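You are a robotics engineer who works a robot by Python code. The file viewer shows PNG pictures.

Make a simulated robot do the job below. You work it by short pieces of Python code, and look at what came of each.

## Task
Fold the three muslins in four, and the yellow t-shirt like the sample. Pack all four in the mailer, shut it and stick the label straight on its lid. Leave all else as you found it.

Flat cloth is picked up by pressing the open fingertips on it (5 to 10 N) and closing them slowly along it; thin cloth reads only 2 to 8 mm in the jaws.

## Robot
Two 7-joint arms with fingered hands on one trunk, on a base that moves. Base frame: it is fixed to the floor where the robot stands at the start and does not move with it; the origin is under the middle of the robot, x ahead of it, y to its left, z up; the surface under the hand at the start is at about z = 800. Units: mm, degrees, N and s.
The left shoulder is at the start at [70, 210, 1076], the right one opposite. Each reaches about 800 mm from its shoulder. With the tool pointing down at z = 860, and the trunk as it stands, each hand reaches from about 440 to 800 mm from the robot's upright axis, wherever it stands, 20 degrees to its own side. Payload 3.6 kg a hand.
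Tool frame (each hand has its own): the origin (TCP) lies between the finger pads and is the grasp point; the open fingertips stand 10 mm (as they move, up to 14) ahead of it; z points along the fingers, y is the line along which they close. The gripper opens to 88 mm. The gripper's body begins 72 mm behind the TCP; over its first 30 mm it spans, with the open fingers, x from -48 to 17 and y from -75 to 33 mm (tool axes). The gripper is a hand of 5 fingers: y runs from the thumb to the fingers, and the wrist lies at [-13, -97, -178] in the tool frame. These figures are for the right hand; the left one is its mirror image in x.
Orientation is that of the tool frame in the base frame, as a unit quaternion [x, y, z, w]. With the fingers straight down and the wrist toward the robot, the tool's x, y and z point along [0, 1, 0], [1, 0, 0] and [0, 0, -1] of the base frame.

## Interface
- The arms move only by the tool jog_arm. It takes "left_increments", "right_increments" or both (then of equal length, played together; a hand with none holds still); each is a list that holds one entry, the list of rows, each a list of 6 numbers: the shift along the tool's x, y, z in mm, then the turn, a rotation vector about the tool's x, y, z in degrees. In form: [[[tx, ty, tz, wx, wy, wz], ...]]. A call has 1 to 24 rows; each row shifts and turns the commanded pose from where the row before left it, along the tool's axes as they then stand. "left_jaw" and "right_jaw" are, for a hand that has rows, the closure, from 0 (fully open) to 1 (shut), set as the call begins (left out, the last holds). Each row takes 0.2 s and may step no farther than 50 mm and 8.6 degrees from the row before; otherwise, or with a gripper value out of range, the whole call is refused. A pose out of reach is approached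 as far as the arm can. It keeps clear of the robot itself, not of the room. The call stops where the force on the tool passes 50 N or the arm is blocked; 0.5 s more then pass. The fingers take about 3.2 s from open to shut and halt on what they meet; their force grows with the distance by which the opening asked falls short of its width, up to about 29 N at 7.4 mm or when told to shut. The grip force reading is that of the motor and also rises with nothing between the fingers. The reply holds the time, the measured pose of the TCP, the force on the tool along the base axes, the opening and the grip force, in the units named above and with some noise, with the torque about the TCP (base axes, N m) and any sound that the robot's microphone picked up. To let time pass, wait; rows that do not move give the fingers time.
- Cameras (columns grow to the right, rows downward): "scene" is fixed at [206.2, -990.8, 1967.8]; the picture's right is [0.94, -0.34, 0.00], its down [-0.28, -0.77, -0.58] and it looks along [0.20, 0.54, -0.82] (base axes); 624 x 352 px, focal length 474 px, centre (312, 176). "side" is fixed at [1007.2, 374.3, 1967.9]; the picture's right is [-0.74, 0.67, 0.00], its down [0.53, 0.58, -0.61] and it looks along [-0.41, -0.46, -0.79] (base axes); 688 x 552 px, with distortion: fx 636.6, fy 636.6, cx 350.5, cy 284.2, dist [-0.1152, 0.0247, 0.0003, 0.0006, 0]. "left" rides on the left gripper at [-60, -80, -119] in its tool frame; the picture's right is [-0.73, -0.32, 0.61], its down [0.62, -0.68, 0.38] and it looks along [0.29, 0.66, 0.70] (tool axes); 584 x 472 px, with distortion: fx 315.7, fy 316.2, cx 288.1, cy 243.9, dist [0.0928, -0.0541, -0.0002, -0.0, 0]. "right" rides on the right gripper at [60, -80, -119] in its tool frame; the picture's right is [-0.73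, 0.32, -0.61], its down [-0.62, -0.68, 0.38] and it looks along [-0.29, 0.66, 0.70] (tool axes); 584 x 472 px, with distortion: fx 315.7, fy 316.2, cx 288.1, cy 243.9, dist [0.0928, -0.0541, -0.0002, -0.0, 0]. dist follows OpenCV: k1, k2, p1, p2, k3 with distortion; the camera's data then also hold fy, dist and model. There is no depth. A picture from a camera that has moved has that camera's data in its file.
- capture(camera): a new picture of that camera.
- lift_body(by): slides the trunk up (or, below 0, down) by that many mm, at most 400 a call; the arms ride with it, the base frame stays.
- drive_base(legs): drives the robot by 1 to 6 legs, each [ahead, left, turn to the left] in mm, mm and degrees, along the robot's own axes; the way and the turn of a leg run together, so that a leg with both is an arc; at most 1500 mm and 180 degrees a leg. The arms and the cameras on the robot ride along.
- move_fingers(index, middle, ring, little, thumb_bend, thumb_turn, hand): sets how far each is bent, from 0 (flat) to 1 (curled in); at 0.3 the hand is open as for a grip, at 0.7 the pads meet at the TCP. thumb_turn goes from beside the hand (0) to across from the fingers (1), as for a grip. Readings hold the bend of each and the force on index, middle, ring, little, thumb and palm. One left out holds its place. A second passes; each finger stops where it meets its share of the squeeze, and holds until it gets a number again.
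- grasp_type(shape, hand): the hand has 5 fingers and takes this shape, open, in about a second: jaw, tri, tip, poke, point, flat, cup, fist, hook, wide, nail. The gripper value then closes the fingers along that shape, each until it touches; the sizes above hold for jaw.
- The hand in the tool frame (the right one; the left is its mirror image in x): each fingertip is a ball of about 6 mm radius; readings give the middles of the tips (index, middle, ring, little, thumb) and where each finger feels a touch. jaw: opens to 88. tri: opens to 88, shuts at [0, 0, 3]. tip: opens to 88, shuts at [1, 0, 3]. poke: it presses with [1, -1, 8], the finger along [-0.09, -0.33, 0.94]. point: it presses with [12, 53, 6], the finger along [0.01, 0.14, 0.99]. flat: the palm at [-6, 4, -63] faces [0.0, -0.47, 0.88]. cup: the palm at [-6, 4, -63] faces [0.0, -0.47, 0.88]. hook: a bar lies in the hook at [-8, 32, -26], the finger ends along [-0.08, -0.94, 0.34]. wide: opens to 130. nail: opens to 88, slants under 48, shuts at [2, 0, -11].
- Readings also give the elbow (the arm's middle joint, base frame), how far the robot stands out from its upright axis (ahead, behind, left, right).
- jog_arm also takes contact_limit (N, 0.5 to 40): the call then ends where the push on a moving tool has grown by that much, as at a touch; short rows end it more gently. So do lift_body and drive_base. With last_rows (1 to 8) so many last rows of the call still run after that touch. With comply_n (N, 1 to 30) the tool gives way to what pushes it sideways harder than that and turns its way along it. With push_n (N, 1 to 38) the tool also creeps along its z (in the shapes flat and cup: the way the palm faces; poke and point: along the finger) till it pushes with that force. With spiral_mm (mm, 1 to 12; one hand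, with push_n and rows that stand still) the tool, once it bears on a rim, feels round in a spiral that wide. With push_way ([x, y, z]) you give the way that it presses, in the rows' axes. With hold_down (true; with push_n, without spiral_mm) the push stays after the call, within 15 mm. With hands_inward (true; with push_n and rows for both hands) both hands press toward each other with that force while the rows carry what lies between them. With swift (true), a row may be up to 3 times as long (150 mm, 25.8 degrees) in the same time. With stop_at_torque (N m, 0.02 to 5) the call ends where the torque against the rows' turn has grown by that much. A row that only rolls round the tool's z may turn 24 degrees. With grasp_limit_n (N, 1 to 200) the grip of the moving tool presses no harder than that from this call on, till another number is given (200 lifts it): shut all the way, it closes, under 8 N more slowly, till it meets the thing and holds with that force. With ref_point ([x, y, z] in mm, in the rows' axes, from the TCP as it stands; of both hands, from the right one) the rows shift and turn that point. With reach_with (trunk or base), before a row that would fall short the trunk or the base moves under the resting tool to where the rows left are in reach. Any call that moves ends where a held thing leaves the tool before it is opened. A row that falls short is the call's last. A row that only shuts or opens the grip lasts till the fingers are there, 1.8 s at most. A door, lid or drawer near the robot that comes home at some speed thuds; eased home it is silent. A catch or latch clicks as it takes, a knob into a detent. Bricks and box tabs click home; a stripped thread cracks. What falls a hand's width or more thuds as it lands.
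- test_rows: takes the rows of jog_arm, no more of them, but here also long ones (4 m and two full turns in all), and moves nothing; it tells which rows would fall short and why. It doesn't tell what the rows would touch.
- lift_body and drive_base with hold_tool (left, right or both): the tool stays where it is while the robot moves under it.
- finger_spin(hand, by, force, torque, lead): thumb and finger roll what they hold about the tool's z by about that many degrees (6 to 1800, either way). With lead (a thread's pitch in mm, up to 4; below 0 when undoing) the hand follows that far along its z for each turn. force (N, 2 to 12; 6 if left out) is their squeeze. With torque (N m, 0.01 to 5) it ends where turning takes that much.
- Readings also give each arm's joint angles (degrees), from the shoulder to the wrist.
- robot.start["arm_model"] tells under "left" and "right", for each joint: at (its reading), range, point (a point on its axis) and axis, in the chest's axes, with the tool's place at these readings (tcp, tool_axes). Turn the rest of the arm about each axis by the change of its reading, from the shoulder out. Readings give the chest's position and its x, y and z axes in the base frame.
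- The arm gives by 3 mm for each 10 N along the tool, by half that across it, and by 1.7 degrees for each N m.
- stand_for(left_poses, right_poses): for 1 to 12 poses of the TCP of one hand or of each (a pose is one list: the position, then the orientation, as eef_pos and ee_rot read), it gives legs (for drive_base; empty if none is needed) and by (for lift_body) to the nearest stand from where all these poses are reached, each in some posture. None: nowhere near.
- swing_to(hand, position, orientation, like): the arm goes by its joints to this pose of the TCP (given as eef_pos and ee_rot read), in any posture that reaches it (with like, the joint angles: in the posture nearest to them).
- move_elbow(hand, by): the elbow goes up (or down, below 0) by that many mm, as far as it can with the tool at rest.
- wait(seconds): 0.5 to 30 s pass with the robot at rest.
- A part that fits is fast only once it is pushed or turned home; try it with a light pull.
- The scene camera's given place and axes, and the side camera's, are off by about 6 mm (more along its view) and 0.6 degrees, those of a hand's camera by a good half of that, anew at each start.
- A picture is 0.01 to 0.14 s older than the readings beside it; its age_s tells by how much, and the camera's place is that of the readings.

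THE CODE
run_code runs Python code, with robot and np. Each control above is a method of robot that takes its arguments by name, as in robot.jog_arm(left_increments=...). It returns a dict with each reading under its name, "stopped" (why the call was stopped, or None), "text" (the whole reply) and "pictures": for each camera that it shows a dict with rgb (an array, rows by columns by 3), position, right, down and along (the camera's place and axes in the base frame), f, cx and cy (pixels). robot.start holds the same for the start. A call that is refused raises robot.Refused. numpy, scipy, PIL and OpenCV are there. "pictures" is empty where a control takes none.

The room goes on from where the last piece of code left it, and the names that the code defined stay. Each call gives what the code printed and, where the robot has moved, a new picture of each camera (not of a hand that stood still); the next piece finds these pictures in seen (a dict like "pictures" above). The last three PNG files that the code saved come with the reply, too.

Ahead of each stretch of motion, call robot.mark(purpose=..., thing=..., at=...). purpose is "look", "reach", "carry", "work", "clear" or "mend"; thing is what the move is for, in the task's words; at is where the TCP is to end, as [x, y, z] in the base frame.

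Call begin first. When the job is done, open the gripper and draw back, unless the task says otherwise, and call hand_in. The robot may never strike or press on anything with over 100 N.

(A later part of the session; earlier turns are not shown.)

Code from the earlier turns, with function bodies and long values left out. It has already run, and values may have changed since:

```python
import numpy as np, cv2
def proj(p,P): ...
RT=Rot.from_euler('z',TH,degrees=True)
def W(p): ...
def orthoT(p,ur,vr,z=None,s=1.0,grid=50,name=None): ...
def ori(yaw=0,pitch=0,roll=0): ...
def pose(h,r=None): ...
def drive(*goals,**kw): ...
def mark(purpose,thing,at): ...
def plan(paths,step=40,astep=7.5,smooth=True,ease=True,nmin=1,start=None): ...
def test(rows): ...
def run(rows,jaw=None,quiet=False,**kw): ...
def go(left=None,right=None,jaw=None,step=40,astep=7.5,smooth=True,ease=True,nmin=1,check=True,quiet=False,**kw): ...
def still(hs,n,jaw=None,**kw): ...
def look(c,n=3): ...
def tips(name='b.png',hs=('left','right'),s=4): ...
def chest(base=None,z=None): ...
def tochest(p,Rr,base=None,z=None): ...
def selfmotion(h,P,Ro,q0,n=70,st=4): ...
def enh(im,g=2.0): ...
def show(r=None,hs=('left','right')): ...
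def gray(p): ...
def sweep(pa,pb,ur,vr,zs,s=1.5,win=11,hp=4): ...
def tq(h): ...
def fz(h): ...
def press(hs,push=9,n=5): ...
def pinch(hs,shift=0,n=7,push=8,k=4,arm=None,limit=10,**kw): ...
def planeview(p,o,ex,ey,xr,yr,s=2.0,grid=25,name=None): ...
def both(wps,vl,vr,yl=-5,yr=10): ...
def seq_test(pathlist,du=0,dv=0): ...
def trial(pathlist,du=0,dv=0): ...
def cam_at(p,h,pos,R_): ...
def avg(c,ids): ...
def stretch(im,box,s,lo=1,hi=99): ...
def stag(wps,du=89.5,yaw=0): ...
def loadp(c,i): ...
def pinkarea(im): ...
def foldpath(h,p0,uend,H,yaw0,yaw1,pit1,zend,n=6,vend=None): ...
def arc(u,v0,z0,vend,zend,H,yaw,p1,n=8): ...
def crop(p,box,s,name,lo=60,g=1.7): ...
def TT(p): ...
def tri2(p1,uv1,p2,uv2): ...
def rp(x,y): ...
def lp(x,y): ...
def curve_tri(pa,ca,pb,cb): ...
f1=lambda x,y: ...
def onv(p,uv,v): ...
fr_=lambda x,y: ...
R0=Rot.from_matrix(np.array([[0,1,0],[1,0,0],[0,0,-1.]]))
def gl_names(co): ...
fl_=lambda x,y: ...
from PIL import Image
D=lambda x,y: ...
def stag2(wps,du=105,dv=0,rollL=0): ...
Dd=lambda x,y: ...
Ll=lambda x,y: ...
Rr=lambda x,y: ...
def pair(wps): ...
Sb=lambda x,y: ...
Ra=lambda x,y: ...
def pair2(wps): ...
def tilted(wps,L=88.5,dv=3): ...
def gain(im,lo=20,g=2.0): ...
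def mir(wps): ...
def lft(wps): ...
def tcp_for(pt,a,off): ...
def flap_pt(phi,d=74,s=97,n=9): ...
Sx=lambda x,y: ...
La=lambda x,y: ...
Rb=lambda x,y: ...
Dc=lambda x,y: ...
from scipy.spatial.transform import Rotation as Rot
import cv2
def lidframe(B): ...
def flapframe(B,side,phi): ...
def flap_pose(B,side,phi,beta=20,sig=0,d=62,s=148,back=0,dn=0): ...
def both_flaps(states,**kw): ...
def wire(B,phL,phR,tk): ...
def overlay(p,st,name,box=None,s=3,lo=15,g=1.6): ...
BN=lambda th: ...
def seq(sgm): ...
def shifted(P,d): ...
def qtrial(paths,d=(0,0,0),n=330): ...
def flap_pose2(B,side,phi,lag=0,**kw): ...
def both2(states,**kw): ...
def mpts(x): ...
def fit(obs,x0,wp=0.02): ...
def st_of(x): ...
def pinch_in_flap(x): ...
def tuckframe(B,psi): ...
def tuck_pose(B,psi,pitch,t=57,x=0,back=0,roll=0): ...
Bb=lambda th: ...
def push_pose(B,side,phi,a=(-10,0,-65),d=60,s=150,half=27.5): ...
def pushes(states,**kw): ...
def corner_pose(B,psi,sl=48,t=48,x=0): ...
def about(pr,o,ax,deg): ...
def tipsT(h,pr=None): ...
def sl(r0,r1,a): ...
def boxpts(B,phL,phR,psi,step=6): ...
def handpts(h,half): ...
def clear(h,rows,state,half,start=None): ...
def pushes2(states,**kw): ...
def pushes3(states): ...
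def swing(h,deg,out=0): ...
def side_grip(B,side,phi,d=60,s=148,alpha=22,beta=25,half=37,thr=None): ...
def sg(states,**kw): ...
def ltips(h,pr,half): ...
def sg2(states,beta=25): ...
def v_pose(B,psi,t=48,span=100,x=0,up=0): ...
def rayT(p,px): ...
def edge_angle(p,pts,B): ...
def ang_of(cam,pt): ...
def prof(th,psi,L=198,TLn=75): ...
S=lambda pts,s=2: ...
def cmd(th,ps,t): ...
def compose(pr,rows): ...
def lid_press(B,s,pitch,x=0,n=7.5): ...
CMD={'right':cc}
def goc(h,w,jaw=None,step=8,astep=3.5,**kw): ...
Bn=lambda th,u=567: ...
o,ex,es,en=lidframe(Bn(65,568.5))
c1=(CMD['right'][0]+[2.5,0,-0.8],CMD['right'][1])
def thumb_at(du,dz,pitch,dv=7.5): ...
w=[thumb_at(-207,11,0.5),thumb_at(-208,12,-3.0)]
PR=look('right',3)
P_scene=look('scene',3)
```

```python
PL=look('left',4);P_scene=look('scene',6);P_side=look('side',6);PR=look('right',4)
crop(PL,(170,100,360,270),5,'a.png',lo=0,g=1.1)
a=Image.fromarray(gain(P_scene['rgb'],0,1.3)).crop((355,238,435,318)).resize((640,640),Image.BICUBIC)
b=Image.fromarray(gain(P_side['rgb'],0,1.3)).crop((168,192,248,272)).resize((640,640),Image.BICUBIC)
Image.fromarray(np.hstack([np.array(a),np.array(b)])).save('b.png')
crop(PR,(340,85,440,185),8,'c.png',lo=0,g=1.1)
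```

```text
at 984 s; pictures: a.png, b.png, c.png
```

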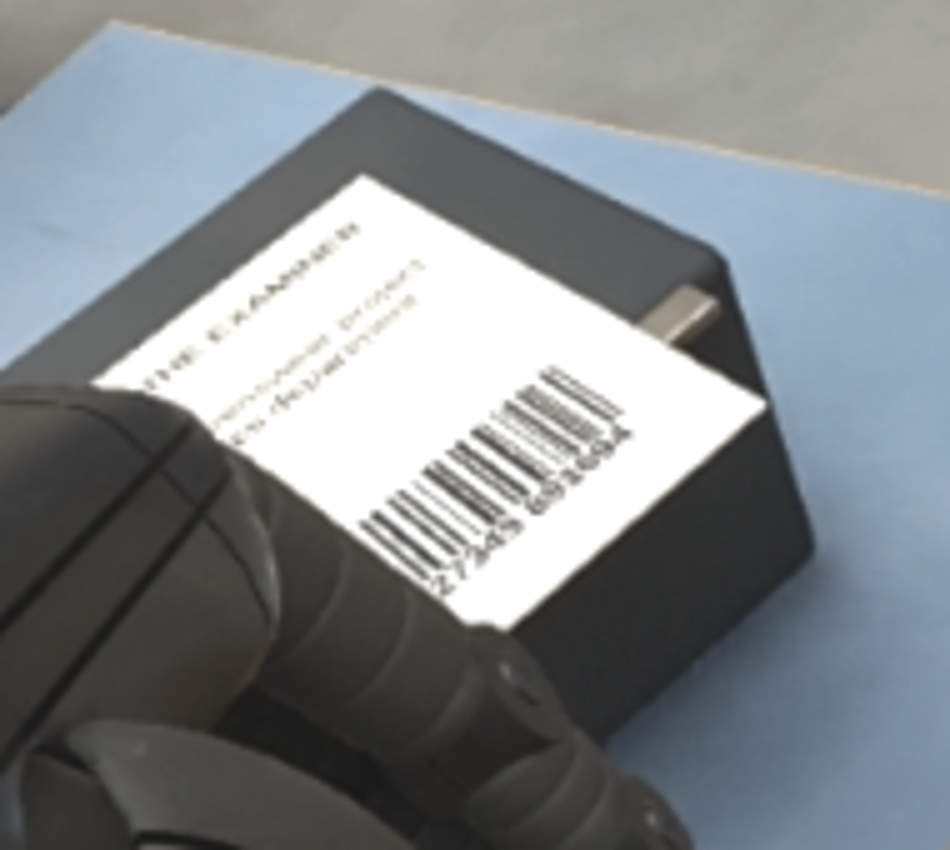

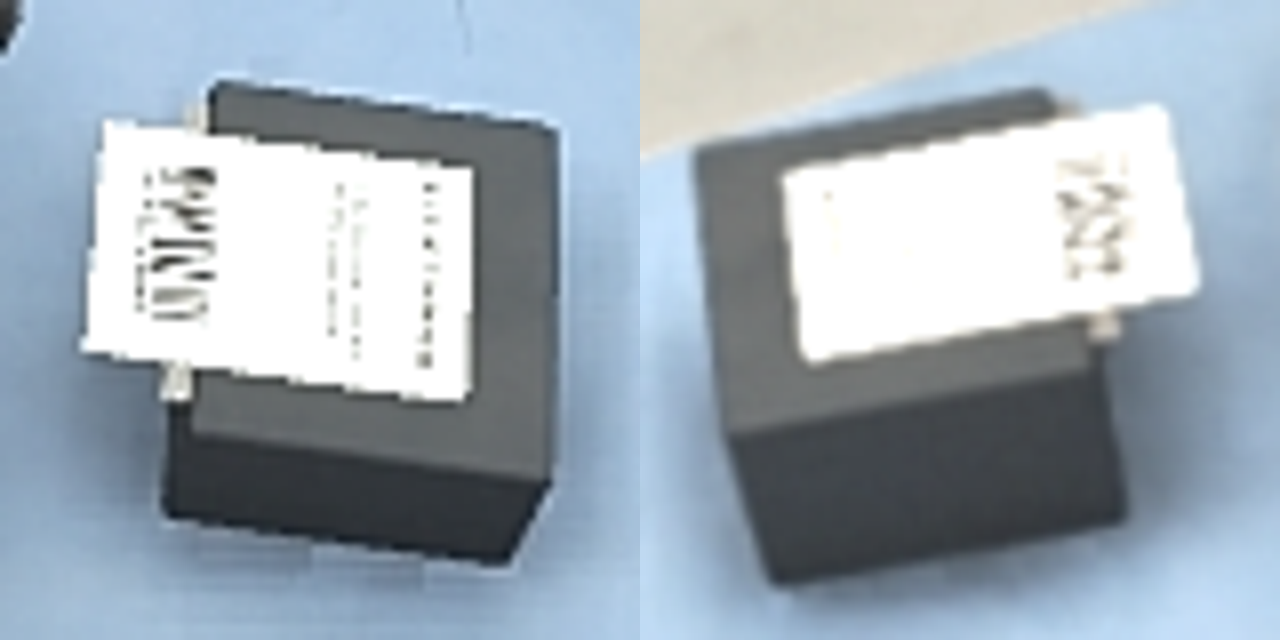

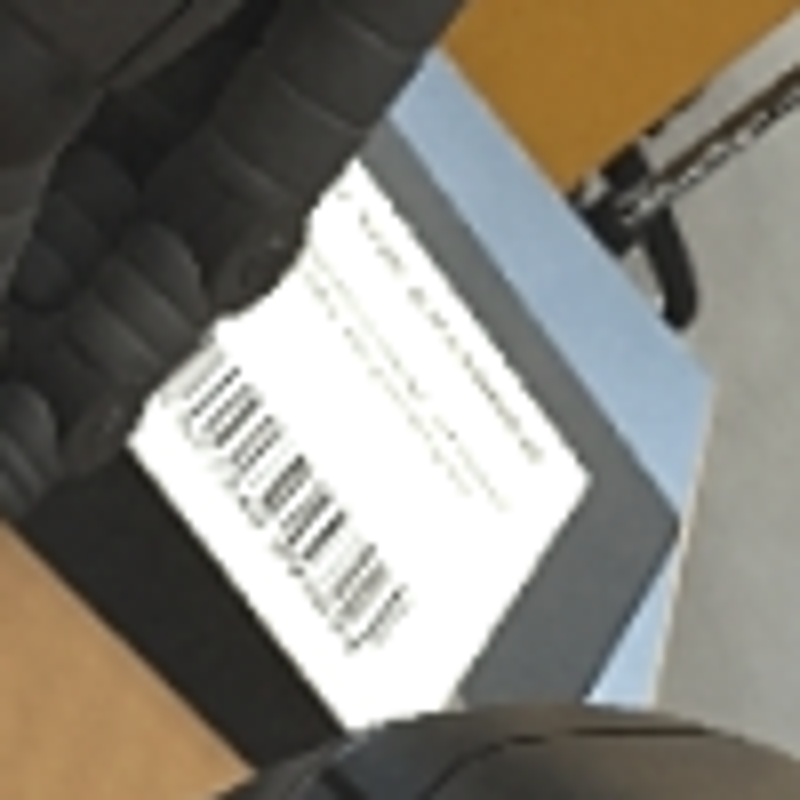

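```python
def triN(obs):
    A_=np.zeros((3,3));b=np.zeros(3);Ls=[]
    for p,q in obs:
        c,d=rayT(p,q); w_=1/np.linalg.norm(c-[700,-400,880])**1.0*1000; M=(np.eye(3)-np.outer(d,d)); A_+=M*w_; b+=M@c*w_; Ls.append((c,M))
    X=np.linalg.solve(A_,b); return X.round(1),[round(float(np.linalg.norm(M@(X-c))),1) for c,M in Ls]
L_=lambda x,y:(PL,(170+x/5-.5,100+y/5-.5)); S_=lambda x,y:(P_scene,(355+x/8-.5,238+y/8-.5)); D_=lambda x,y:(P_side,(168+(x-640)/8-.5,192+y/8-.5)); R_=lambda x,y:(PR,(340+x/8-.5,85+y/8-.5))
print('nearR',triN([L_(767,403),S_(82,351),D_(1165,103)]))
print('farR',triN([L_(362,175),S_(467,402),D_(780,172),R_(590,478)]))
print('nearL',triN([S_(107,119),D_(1202,292)]))
print('farL',triN([S_(473,167),D_(807,363)]))
print('barR',triN([L_(718,302),S_(160,398),D_(1080,100)]))
print('barL',triN([S_(190,102),D_(1120,335)]))
print('dFR',triN([L_(722,250),S_(193,435),D_(1052,88)]))
print('dFL',triN([S_(212,82),D_(1095,372)]))
print('dBR',triN([L_(378,87),S_(555,482),D_(695,150),R_(680,520)]))
print('dBL',triN([S_(560,130),D_(728,440)]))
print('dFRb',triN([L_(816,548),S_(165,515)]))
```

```text
nearR (array([ 642.5, -433. ,  876.9]), [0.2, 0.5, 0.8])
farR (array([ 756. , -454. ,  876.8]), [0.6, 1.0, 0.9, 0.6])
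nearL (array([ 657.8, -356.1,  876.9]), [0.8, 1.0])
farL (array([ 770.3, -377. ,  877.1]), [0.3, 0.4])
barR (array([ 664.5, -448.8,  875.6]), [0.4, 0.9, 1.4])
barL (array([ 684.7, -350.8,  875.9]), [0.7, 0.9])
dFR (array([ 672.3, -459.7,  874.7]), [0.4, 1.2, 2.4])
dFL (array([ 694. , -342.8,  872.7]), [0.2, 0.3])
dBR (array([ 777.7, -478.3,  874.7]), [1.0, 1.3, 1.2, 1.1])
dBL (array([ 800. , -363.1,  872. ]), [1.2, 1.6])
dFRb (array([ 671.9, -459. ,  804.5]), [0.3, 1.2])
at 984 s; pictures: none, as the robot has not moved
```

```python
LN=np.array([650.1,-394.5,877.]); LY=-10.5
def lab(a,b,z=0,N=LN,yaw=LY): return np.array(N)+Rot.from_euler('z',yaw,degrees=True).apply([a,b,z])
BOXY=1.2; LC=np.array([469.5,-367.5,908.]); LN2=LC-Rot.from_euler('z',BOXY,degrees=True).apply([57.5,0,0])
def toB(pr): return [float(x) for x in list(W(pr[0]))+list((RT*pr[1]).as_quat())]
def label_path(h,dy,p):
    sd=1 if h=='left' else -1
    r1=ori(LY-sd*dy,p,0); r2=ori(BOXY-sd*dy,p,0)
    g=lab(11,sd*24); pl=lab(11,sd*24,16,LN2,BOXY)
    back=r1.apply([0,0,1]); back[2]=0; back/=np.linalg.norm(back)
    return [(g-60*back+[0,0,80],r1),(g-45*back,r1),(g,r1),(g+[-15,0,80],r1),(pl+[0,0,40],r2),(pl,r2),(pl-40*back+[0,0,10],r2)]
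for h in ('right','left'):
  for dy in (90,75):
    w=label_path(h,dy,62)
    r=robot.stand_for(**{h+'_poses':[toB(x) for x in w]}); print(h,dy,{k:v for k,v in r.items() if k in('legs','by')},r['text'][:200])
    p0,r0=pose(h); lead=[(p0+[0,0,90],r0),((p0+w[0][0])/2+[0,0,90],sl(r0,w[0][1],0.5))]
    for du in (0,-80,-140,-200):
        print('   ',du,qtrial([{h:lead+w}],d=(du,0,0),n=150))
```

```text
right 90 {'legs': [[225.0, 0.0, 0.0]], 'by': -100.0} legs: [[225.0, 0.0, 0.0]]
by: -100.0
    0 right hand would fall short: row 3, 4, 5, 6, 7 (row 3: the arm is stretched; short by 54.0 mm and 17.0 degrees; another posture of the arm reaches the
    -80 right hand would fall short: row 3, 4, 5, 6 (row 3: joint 5, 6 at its end (1 is at the shoulder); short by 9.0 mm and 3.0 degrees; another posture of 
    -140 every row is in reach
    -200 every row is in reach
right 75 {'legs': [[225.0, 0.0, 0.0]], 'by': 0.0} legs: [[225.0, 0.0, 0.0]]
by: 0.0
    0 right hand would fall short: row 3, 4, 5, 6 (row 3: the arm is stretched; short by 17.0 mm and 5.0 degrees; another posture of the arm reaches the las
    -80 every row is in reach
    -140 every row is in reach
    -200 right hand would fall short: row 2 (row 2: joint 4 at its end (1 is at the shoulder); short by 68.0 mm and 24.0 degrees; another posture of the arm re
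left 90 {'legs': [[375.0, 150.0, 0.0], [0.0, 0.0, -15.0]], 'by': 100.0} legs: [[375.0, 150.0, 0.0], [0.0, 0.0, -15.0]]
by: 100.0
    0 left hand would fall short: row 2, 3, 4, 5, 6, 7 (row 2: the arm is stretched; short by 43.0 mm and 31.0 degrees; another posture of the arm reaches t
    -80 left hand would fall short: row 3, 4, 5, 6, 7 (row 3: joint 6 at its end (1 is at the shoulder); short by 55.0 mm and 30.0 degrees; another posture of
    -140 left hand would fall short: row 3, 4, 5, 6 (row 3: joint 6 at its end (1 is at the shoulder); short by 24.0 mm and 13.0 degrees; another posture of th
    -200 left hand would fall short: row 3, 4, 5 (row 3: joint 5, 6 at its end (1 is at the shoulder); short by 4.0 mm and 2.0 degrees; another posture of the 
left 75 {'legs': [[300.0, 150.0, 0.0], [0.0, 0.0, -15.0]], 'by': 100.0} legs: [[300.0, 150.0, 0.0], [0.0, 0.0, -15.0]]
by: 100.0
    0 left hand would fall short: row 2, 3, 4, 5, 6, 7 (row 2: the arm is stretched; short by 19.0 mm and 14.0 degrees; another posture of the arm reaches t
    -80 left hand would fall short: row 3, 4, 5, 6 (row 3: the arm is stretched; short by 21.0 mm and 11.0 degrees; another posture of the arm reaches the las
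    -140 left hand would fall short: row 5 (row 5: joint 5, 6 at its end (1 is at the shoulder); short by 12.0 mm and 0.0 degrees; another posture of the arm r
    -200 every row is in reach
at 984 s; pictures: scene, side
```

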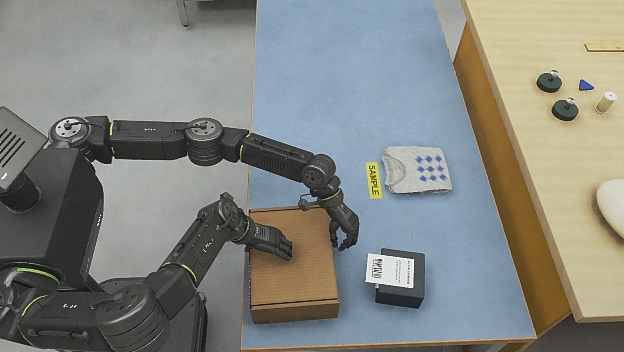

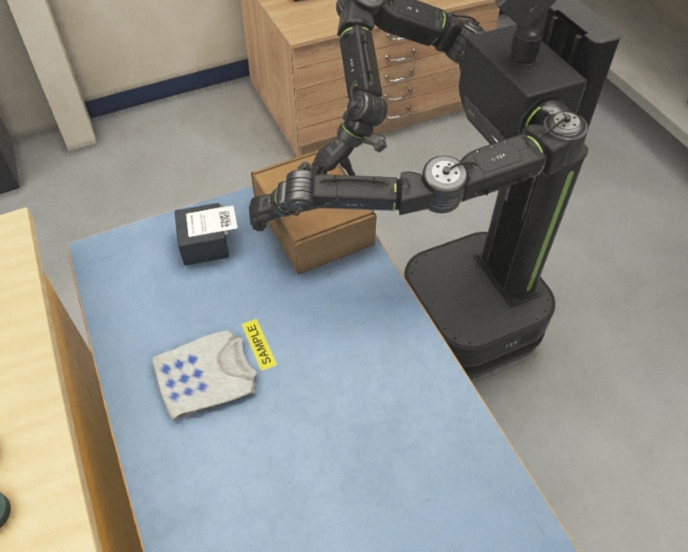

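```python
DY=85;PP=62
rg=ori(LY+DY,PP,0); gpt=lab(13,-23)
back=rg.apply([0,0,1]); back[2]=0; back/=np.linalg.norm(back)
G_=(gpt-rg.apply([0,-0.5,2.5]),rg); print(G_[0], back)
preR=(G_[0]-62*back+[0,0,85],rg)
waitL=(np.array([490,-290,1000.]),ori(-40,0,-5))
DU=np.array([140,0,0.])
pR,rR=pose('right'); pL,rL=pose('left')
A={'right':[(pR+[0,-8,45],rR),(np.array([455,-430,985.]),sl(rR,rg,0.5)),(preR[0]-DU,rg)],
   'left':[(pL+[3,8,50],rL),(np.array([490,-300,1000.]),sl(rL,waitL[1],0.5)),(waitL[0]-DU+[30,10,0],waitL[1])]}
rows=plan(A,step=35); print(len(rows['left']),test(rows))
Bc=(570,-365,1.2,90)
print(clear('right',rows['right'],(Bc,90,90,90),35)); print(clear('left',rows['left'],(Bc,90,90,90),12))
# hand-to-hand distance on the way
def along(h,rows):
    pr=pose(h); out=[]
    for row in rows: pr=compose(pr,[row]); out.append(pr)
    return out
PLs,RLs=handpts('left',12);PRs,RRs=handpts('right',35)
print([int((np.linalg.norm((a[0]+a[1].apply(PLs))[:,None]-(b[0]+b[1].apply(PRs))[None],axis=2)-RLs[:,None]-RRs[None]).min()) for a,b in zip(along('left',rows['left']),along('right',rows['right']))])
```

```text
[ 658.16373342 -421.38481413  878.6151527 ] [0.26723838 0.96363045 0.        ]
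16 True
[(14, 7), (38, 7), (49, 7), (51, 28), (52, 28), (53, 28), (53, 28), (52, 28), (50, 28), (46, 28), (42, 28), (37, 28), (31, 28), (25, 28), (19, 28), (16, 28)]
[(-1, 28), (18, 28), (34, 28), (44, 28), (52, 7), (62, 14), (71, 14), (77, 14), (79, 14), (79, 7), (80, 7), (80, 7), (80, 7), (80, 7), (80, 7), (80, 7)]
[40, 46, 54, 58, 65, 80, 82, 82, 87, 95, 106, 119, 135, 154, 169, 178]
at 984 s; pictures: scene, side
```

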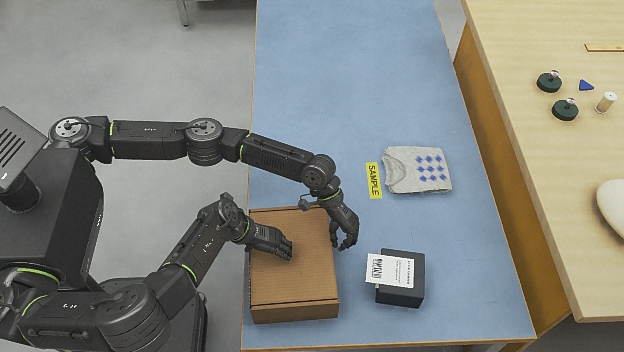

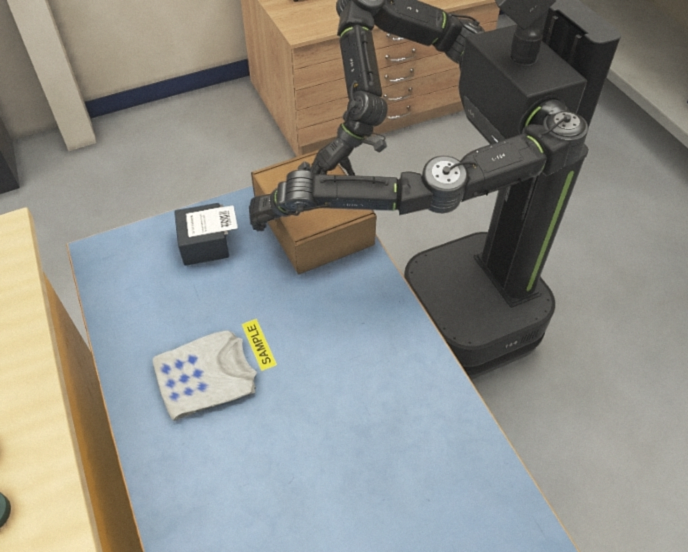

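```python
A['left'][0]=(pL+[6,8,45],rL)
mark('reach','label',G_[0])
r=go(**A,jaw={'right':0.7,'left':0.85},step=35)
P_scene=look('scene',3);P_side=look('side',3)
crop(P_scene,(232,185,362,330),6,'a.png',lo=0,g=1.2)
crop(P_side,(235,130,395,285),5.5,'b.png',lo=0,g=1.2)
```

```text
t 988.6 stopped: None base [-119.0, -343.8, -0.6]
  left [ 380.  -280.1  999. ] ypr [-39.8  -0.1  -5.1] F [-0.9  0.6  0.2] tq(tool) [-0.09  0.03 -0.01] gap 12.9 gf 0.0 ff [0.1, 0.0, 0.0, 0.1, 0.0, 0.1] q [101, 44, -85, 111, 88, -64, 32]
  right [ 501.8 -482.3  962.5] ypr [74.  61.8  0.5] F [-1.1  0.9 -1.8] tq(tool) [-0.27 -0.17  0.17] gap 27.3 gf 0.1 ff [0.1, 0.0, 0.0, 0.0, 0.0, 0.0] q [93, 42, -119, 65, 38, 63, 58]
at 989 s; pictures: scene, right, left, side, a.png, b.png
```

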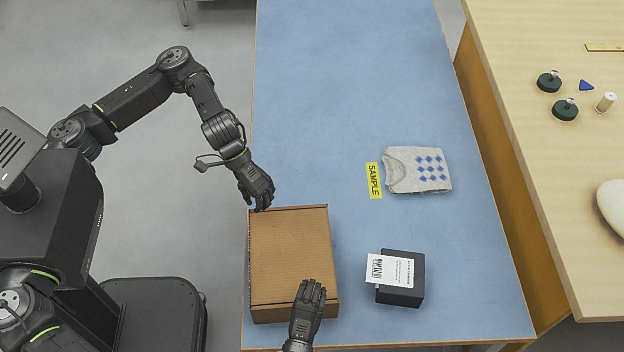

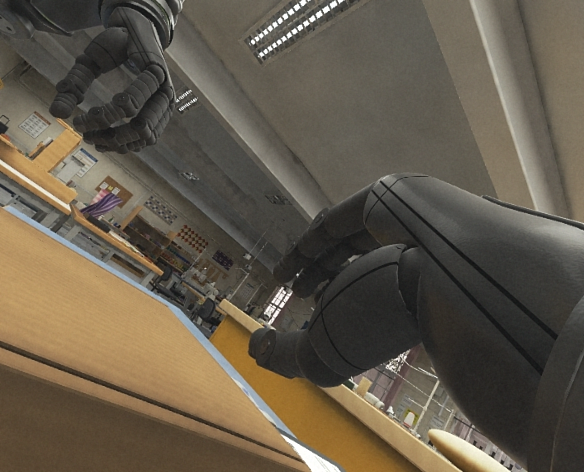

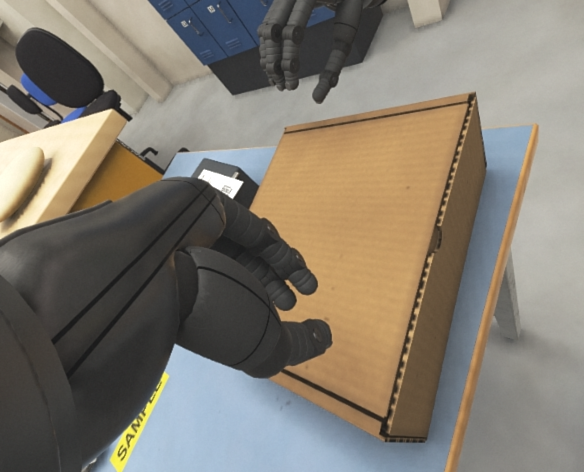

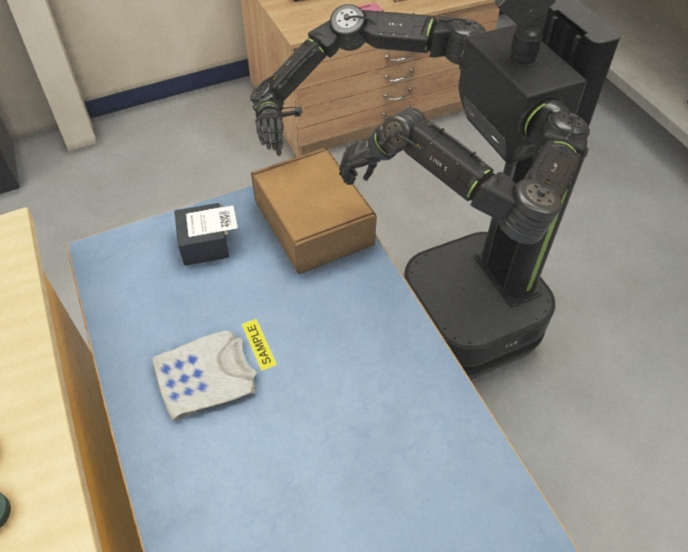

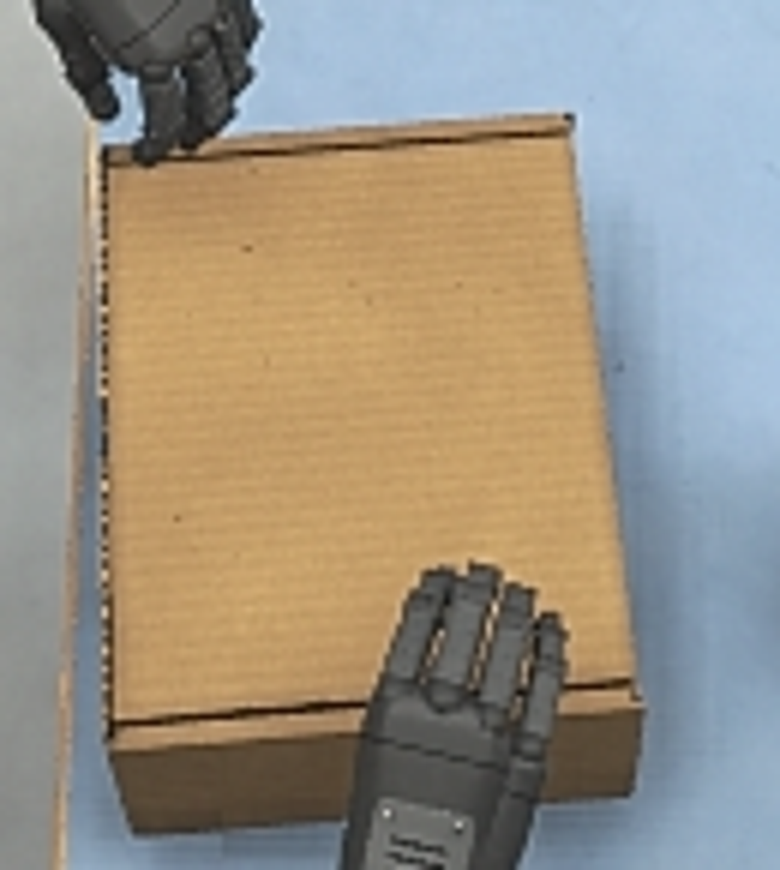

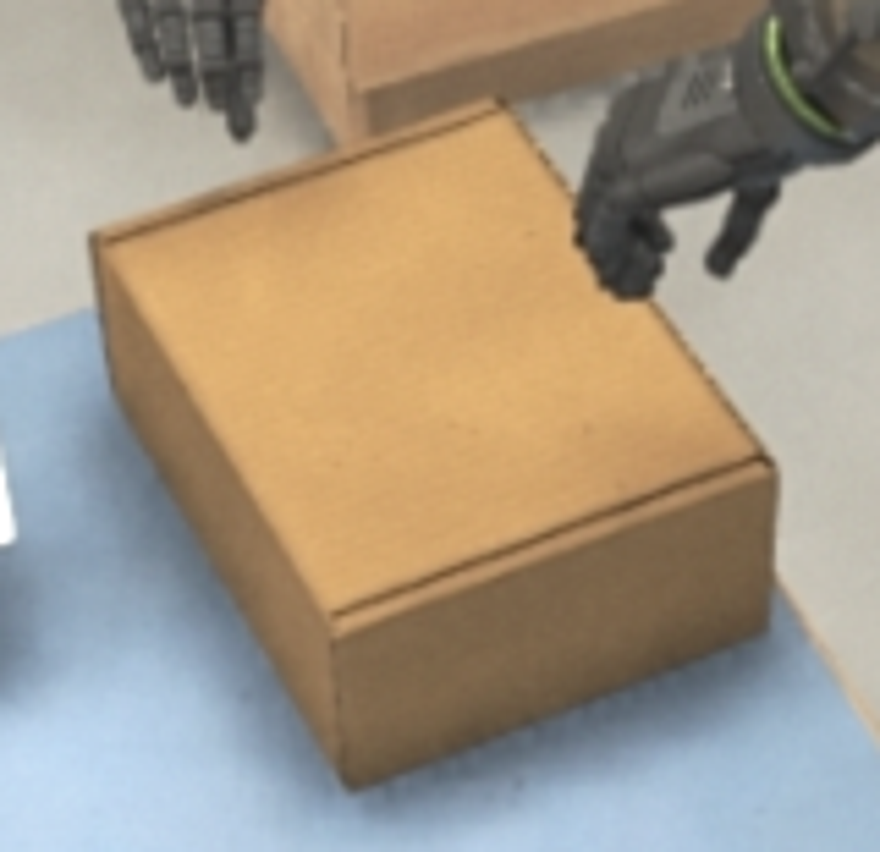

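```python
PL=look('left',3)
S2=lambda x,y:(P_scene,(232+x/6-.5,185+y/6-.5)); D2=lambda x,y:(P_side,(235+x/5.5-.5,130+y/5.5-.5))
cs={'FL':triN([S2(103,149),D2(777,467)]),'BL':triN([S2(572,116),D2(337,635)]),'FR':triN([S2(108,752),D2(497,99)]),'BR':triN([S2(645,707),D2(90,235)])}
print(cs)
c={k:v[0] for k,v in cs.items()}
ang=lambda d:np.degrees(np.arctan2(d[1],d[0]))
print('yaw',ang(c['BL']-c['FL']),ang(c['BR']-c['FR']),ang(c['FL']-c['FR'])-90,ang(c['BL']-c['BR'])-90,'centre',sum(c.values())/4)
orthoT(PL,(340,600),(-520,-210),z=908,s=3,grid=25,name='a.png')
print(qtrial([{'right':[preR,(G_[0]-35*back,rg),G_]}],d=(-140,0,0)))
r=drive((21,-344,0))
```

```text
{'FL': (array([ 359.1, -237.2,  907.1]), [0.1, 0.1]), 'BL': (array([ 561.5, -227.4,  905.8]), [0.5, 0.7]), 'FR': (array([ 371.5, -502.4,  905.4]), [1.0, 1.2]), 'BR': (array([ 574.4, -492.5,  905.7]), [0.3, 0.3])}
yaw 2.7720378632984777 2.793389472570585 2.677038442332119 2.7858657253573824 centre [ 466.625 -364.875  906.   ]
every row is in reach
t 990.5 stopped: None base [21.1, -339.5, -0.1]
  left [ 521.7 -274.7  998.3] ypr [-39.4  -0.2  -5.2] F [-1.3  0.3 -0.3] tq(tool) [-0.13  0.07 -0.05] gap 12.9 gf 0.2 ff [0.0, 0.1, 0.0, 0.1, 0.0, 0.0] q [101, 44, -85, 111, 88, -64, 32]
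  right [ 644.6 -475.4  961.7] ypr [74.6 61.7  0.6] F [-2.   0.6 -1. ] tq(tool) [-0.17 -0.25  0.2 ] gap 27.3 gf 0.0 ff [0.0, 0.1, 0.0, 0.0, 0.0, 0.1] q [93, 42, -119, 65, 38, 63, 58]
at 990 s; pictures: scene, right, left, side, a.png
```

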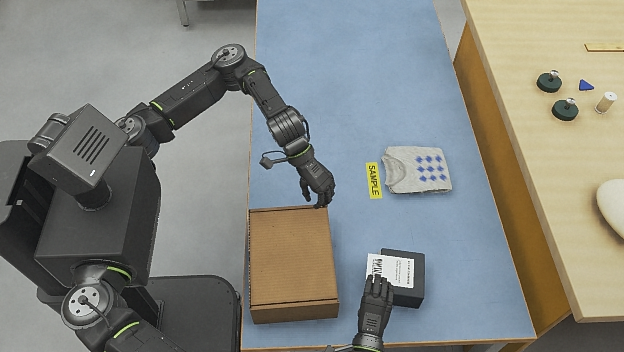

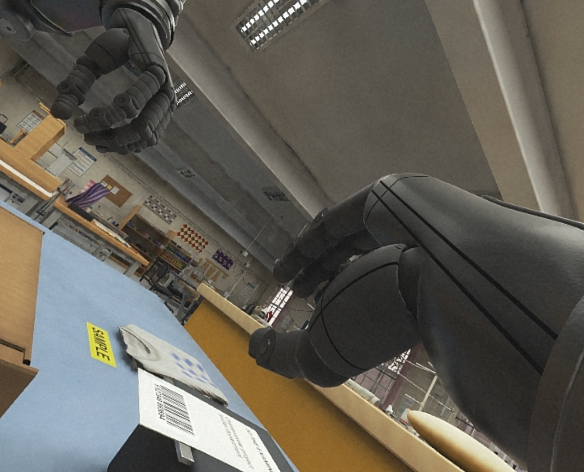

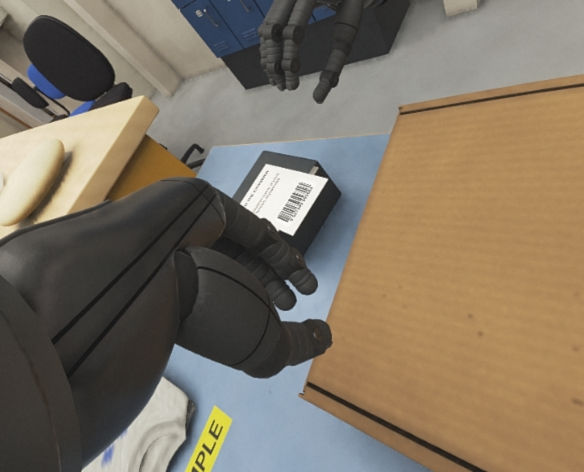

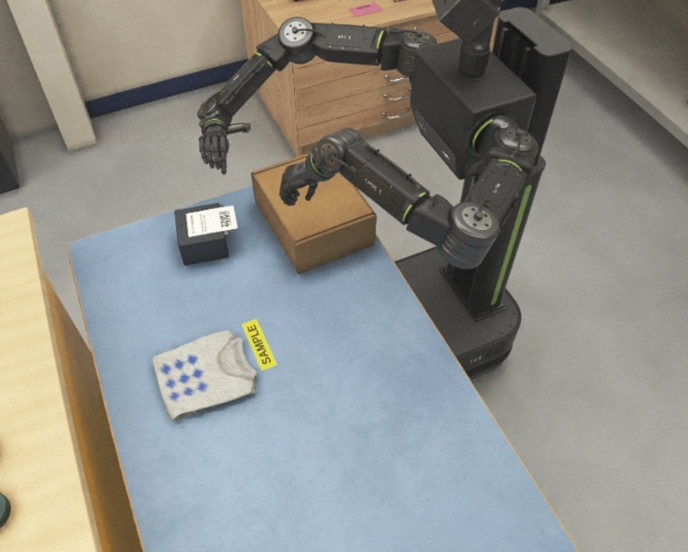

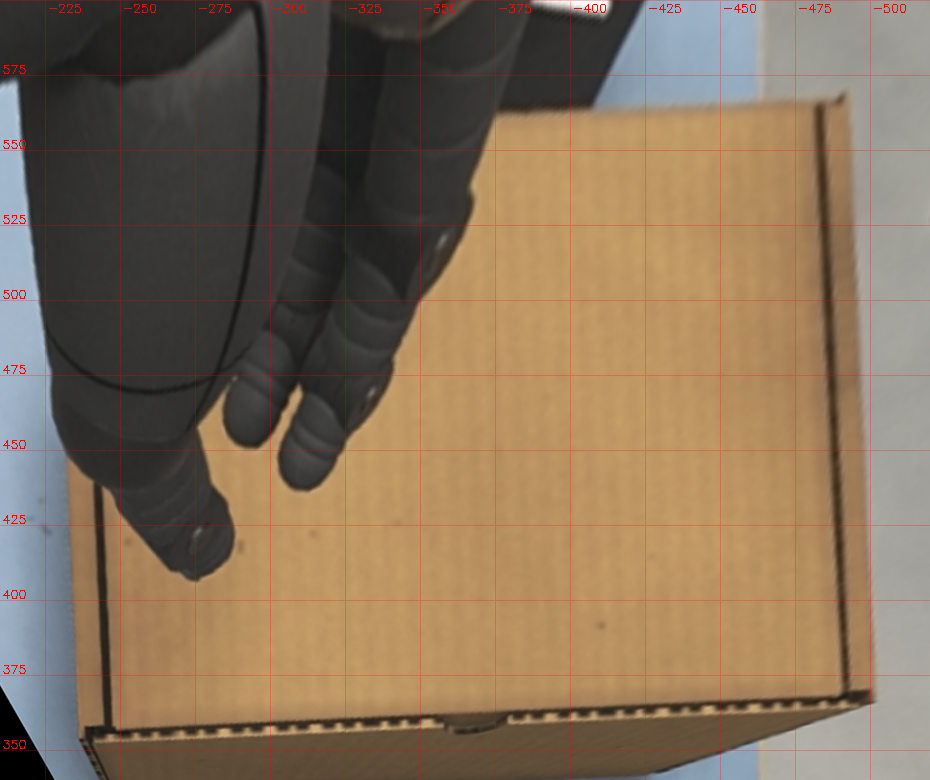

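```python
PR=look('right',3);PL=look('left',3)
def ov(p,polys,box,s,name,lo=0,g=1.2):
    im=np.array(Image.fromarray(gain(p['rgb'],lo,g)).crop(box).resize((int((box[2]-box[0])*s),int((box[3]-box[1])*s)),Image.BICUBIC))
    for poly in polys:
        pts=RT.apply(np.concatenate([np.linspace(a,b,10) for a,b in zip(poly[:-1],poly[1:])])); uv=(np.asarray(proj(p,pts))-box[:2]+0.5)*s
        for i in range(len(uv)-1): cv2.line(im,tuple(int(a) for a in uv[i]),tuple(int(a) for a in uv[i+1]),(255,0,0),1)
    Image.fromarray(im).save(name)
def labpoly(N=LN,yaw=LY): return [lab(a,b,0,N,yaw) for a,b in ((0,-39),(0,39),(115,39),(115,-39),(0,-39))]
ov(PR,[labpoly()],(110,350,310,472),5,'a.png'); ov(PL,[labpoly()],(225,140,355,260),6,'b.png')
w=[(G_[0]-52*back+[0,0,35],rg),(G_[0]-36*back,rg)]
mark('reach','label',G_[0])
r=go(right=w,step=25)
PR=look('right',3); ov(PR,[labpoly()],(130,150,400,420),3.6,'c.png',g=1.8); print(tipsT('right').round(1))
```

```text
t 992.2 stopped: None base [21.1, -339.5, -0.1]
  right [ 647.3 -455.8  879.7] ypr [75.  62.  -0.5] F [-1.6  0.7 -1.7] tq(tool) [-0.25 -0.2   0.18] gap 27.3 gf 0.1 ff [0.1, 0.0, 0.0, 0.1, 0.1, 0.0] q [80, 36, -116, 55, 39, 66, 51]
[[ 645.8 -443.4  895.1]
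 [ 658.9 -446.8  893.9]
 [ 671.9 -453.2  896.1]
 [ 682.  -464.   902.3]
 [ 644.6 -463.   860.3]]
at 992 s; pictures: scene, right, side, a.png, b.png, c.png
```

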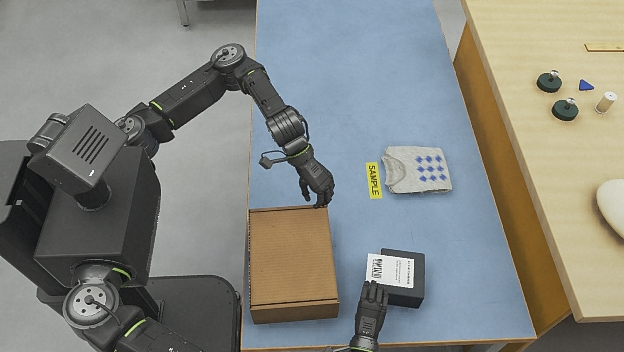

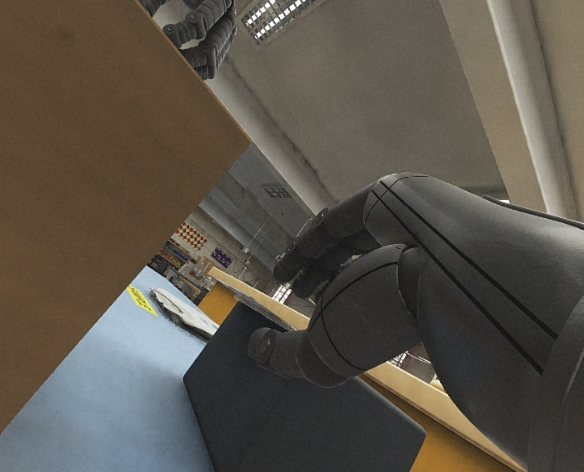

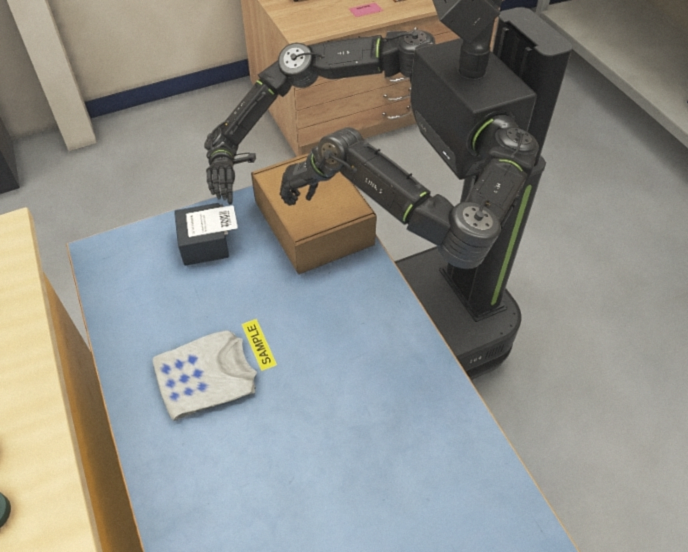

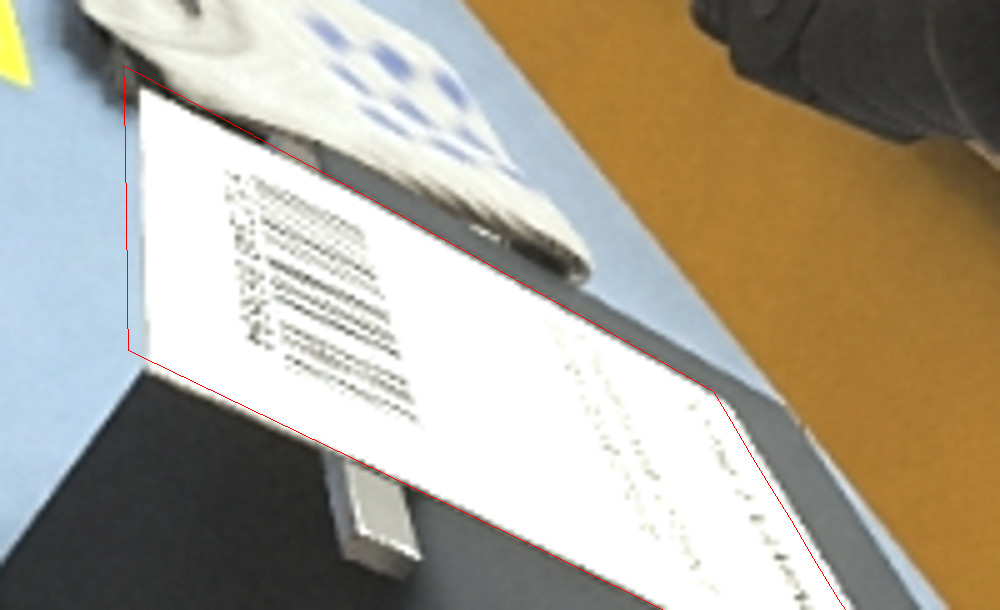

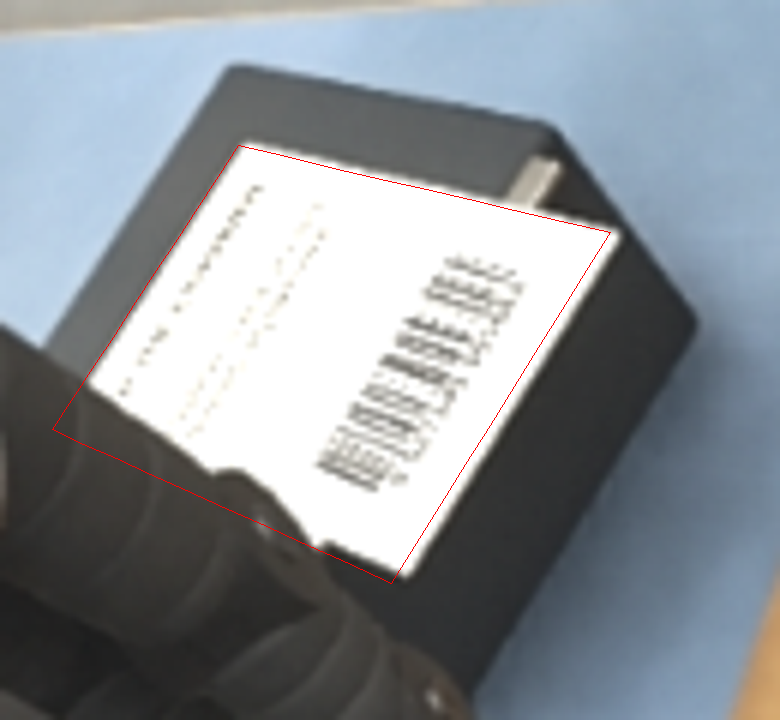

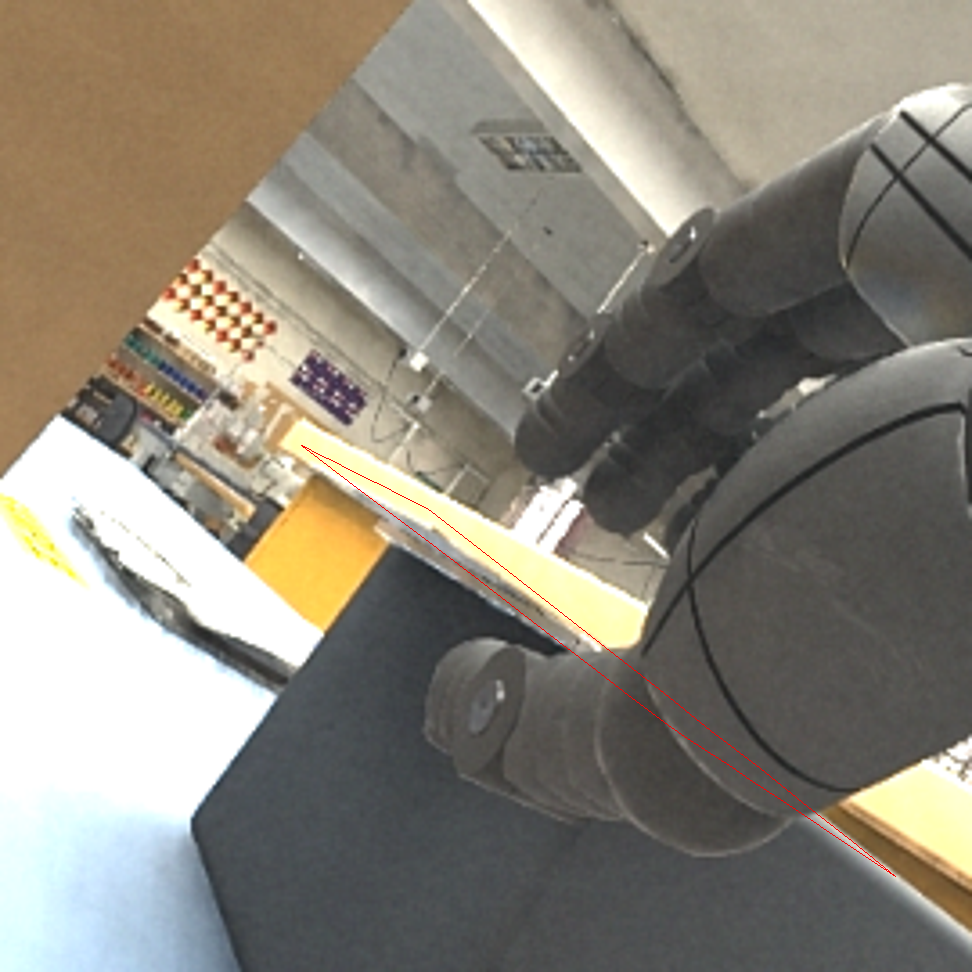

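```python
G2_=(G_[0]+[0.5,0,-1.5],rg)
r=go(right=[G2_],step=14,quiet=True,contact_limit=4)
print(r['stopped'],pose('right')[0].round(1))
if not r['stopped']:
    r=still(['right'],3,jaw=1,grasp_limit_n=7)
print(tipsT('right').round(1))
PR=look('right',3);PL=look('left',3);P_side=look('side',3)
ov(PR,[labpoly()],(130,170,400,420),3.6,'a.png',g=1.8); ov(PL,[labpoly()],(225,90,385,260),5.5,'b.png')
```

```text
None [ 659.4 -421.8  876.7]
t 996.0 stopped: None base [21.1, -339.5, -0.1]
  right [ 659.1 -421.3  878.6] ypr [74.4 62.1  0.2] F [-2.3  0.1  3.2] tq(tool) [-0.32 -0.23  0.11] gap 0.0 gf 7.1 ff [5.2, 2.1, 2.8, 0.0, 5.4, 0.0] q [79, 30, -114, 52, 39, 65, 52]
[[ 655.4 -414.9  880.5]
 [ 669.7 -419.7  881.7]
 [ 681.8 -425.   880. ]
 [ 691.6 -439.4  883.3]
 [ 658.4 -421.8  871.7]]
at 996 s; pictures: scene, right, side, a.png, b.png
```

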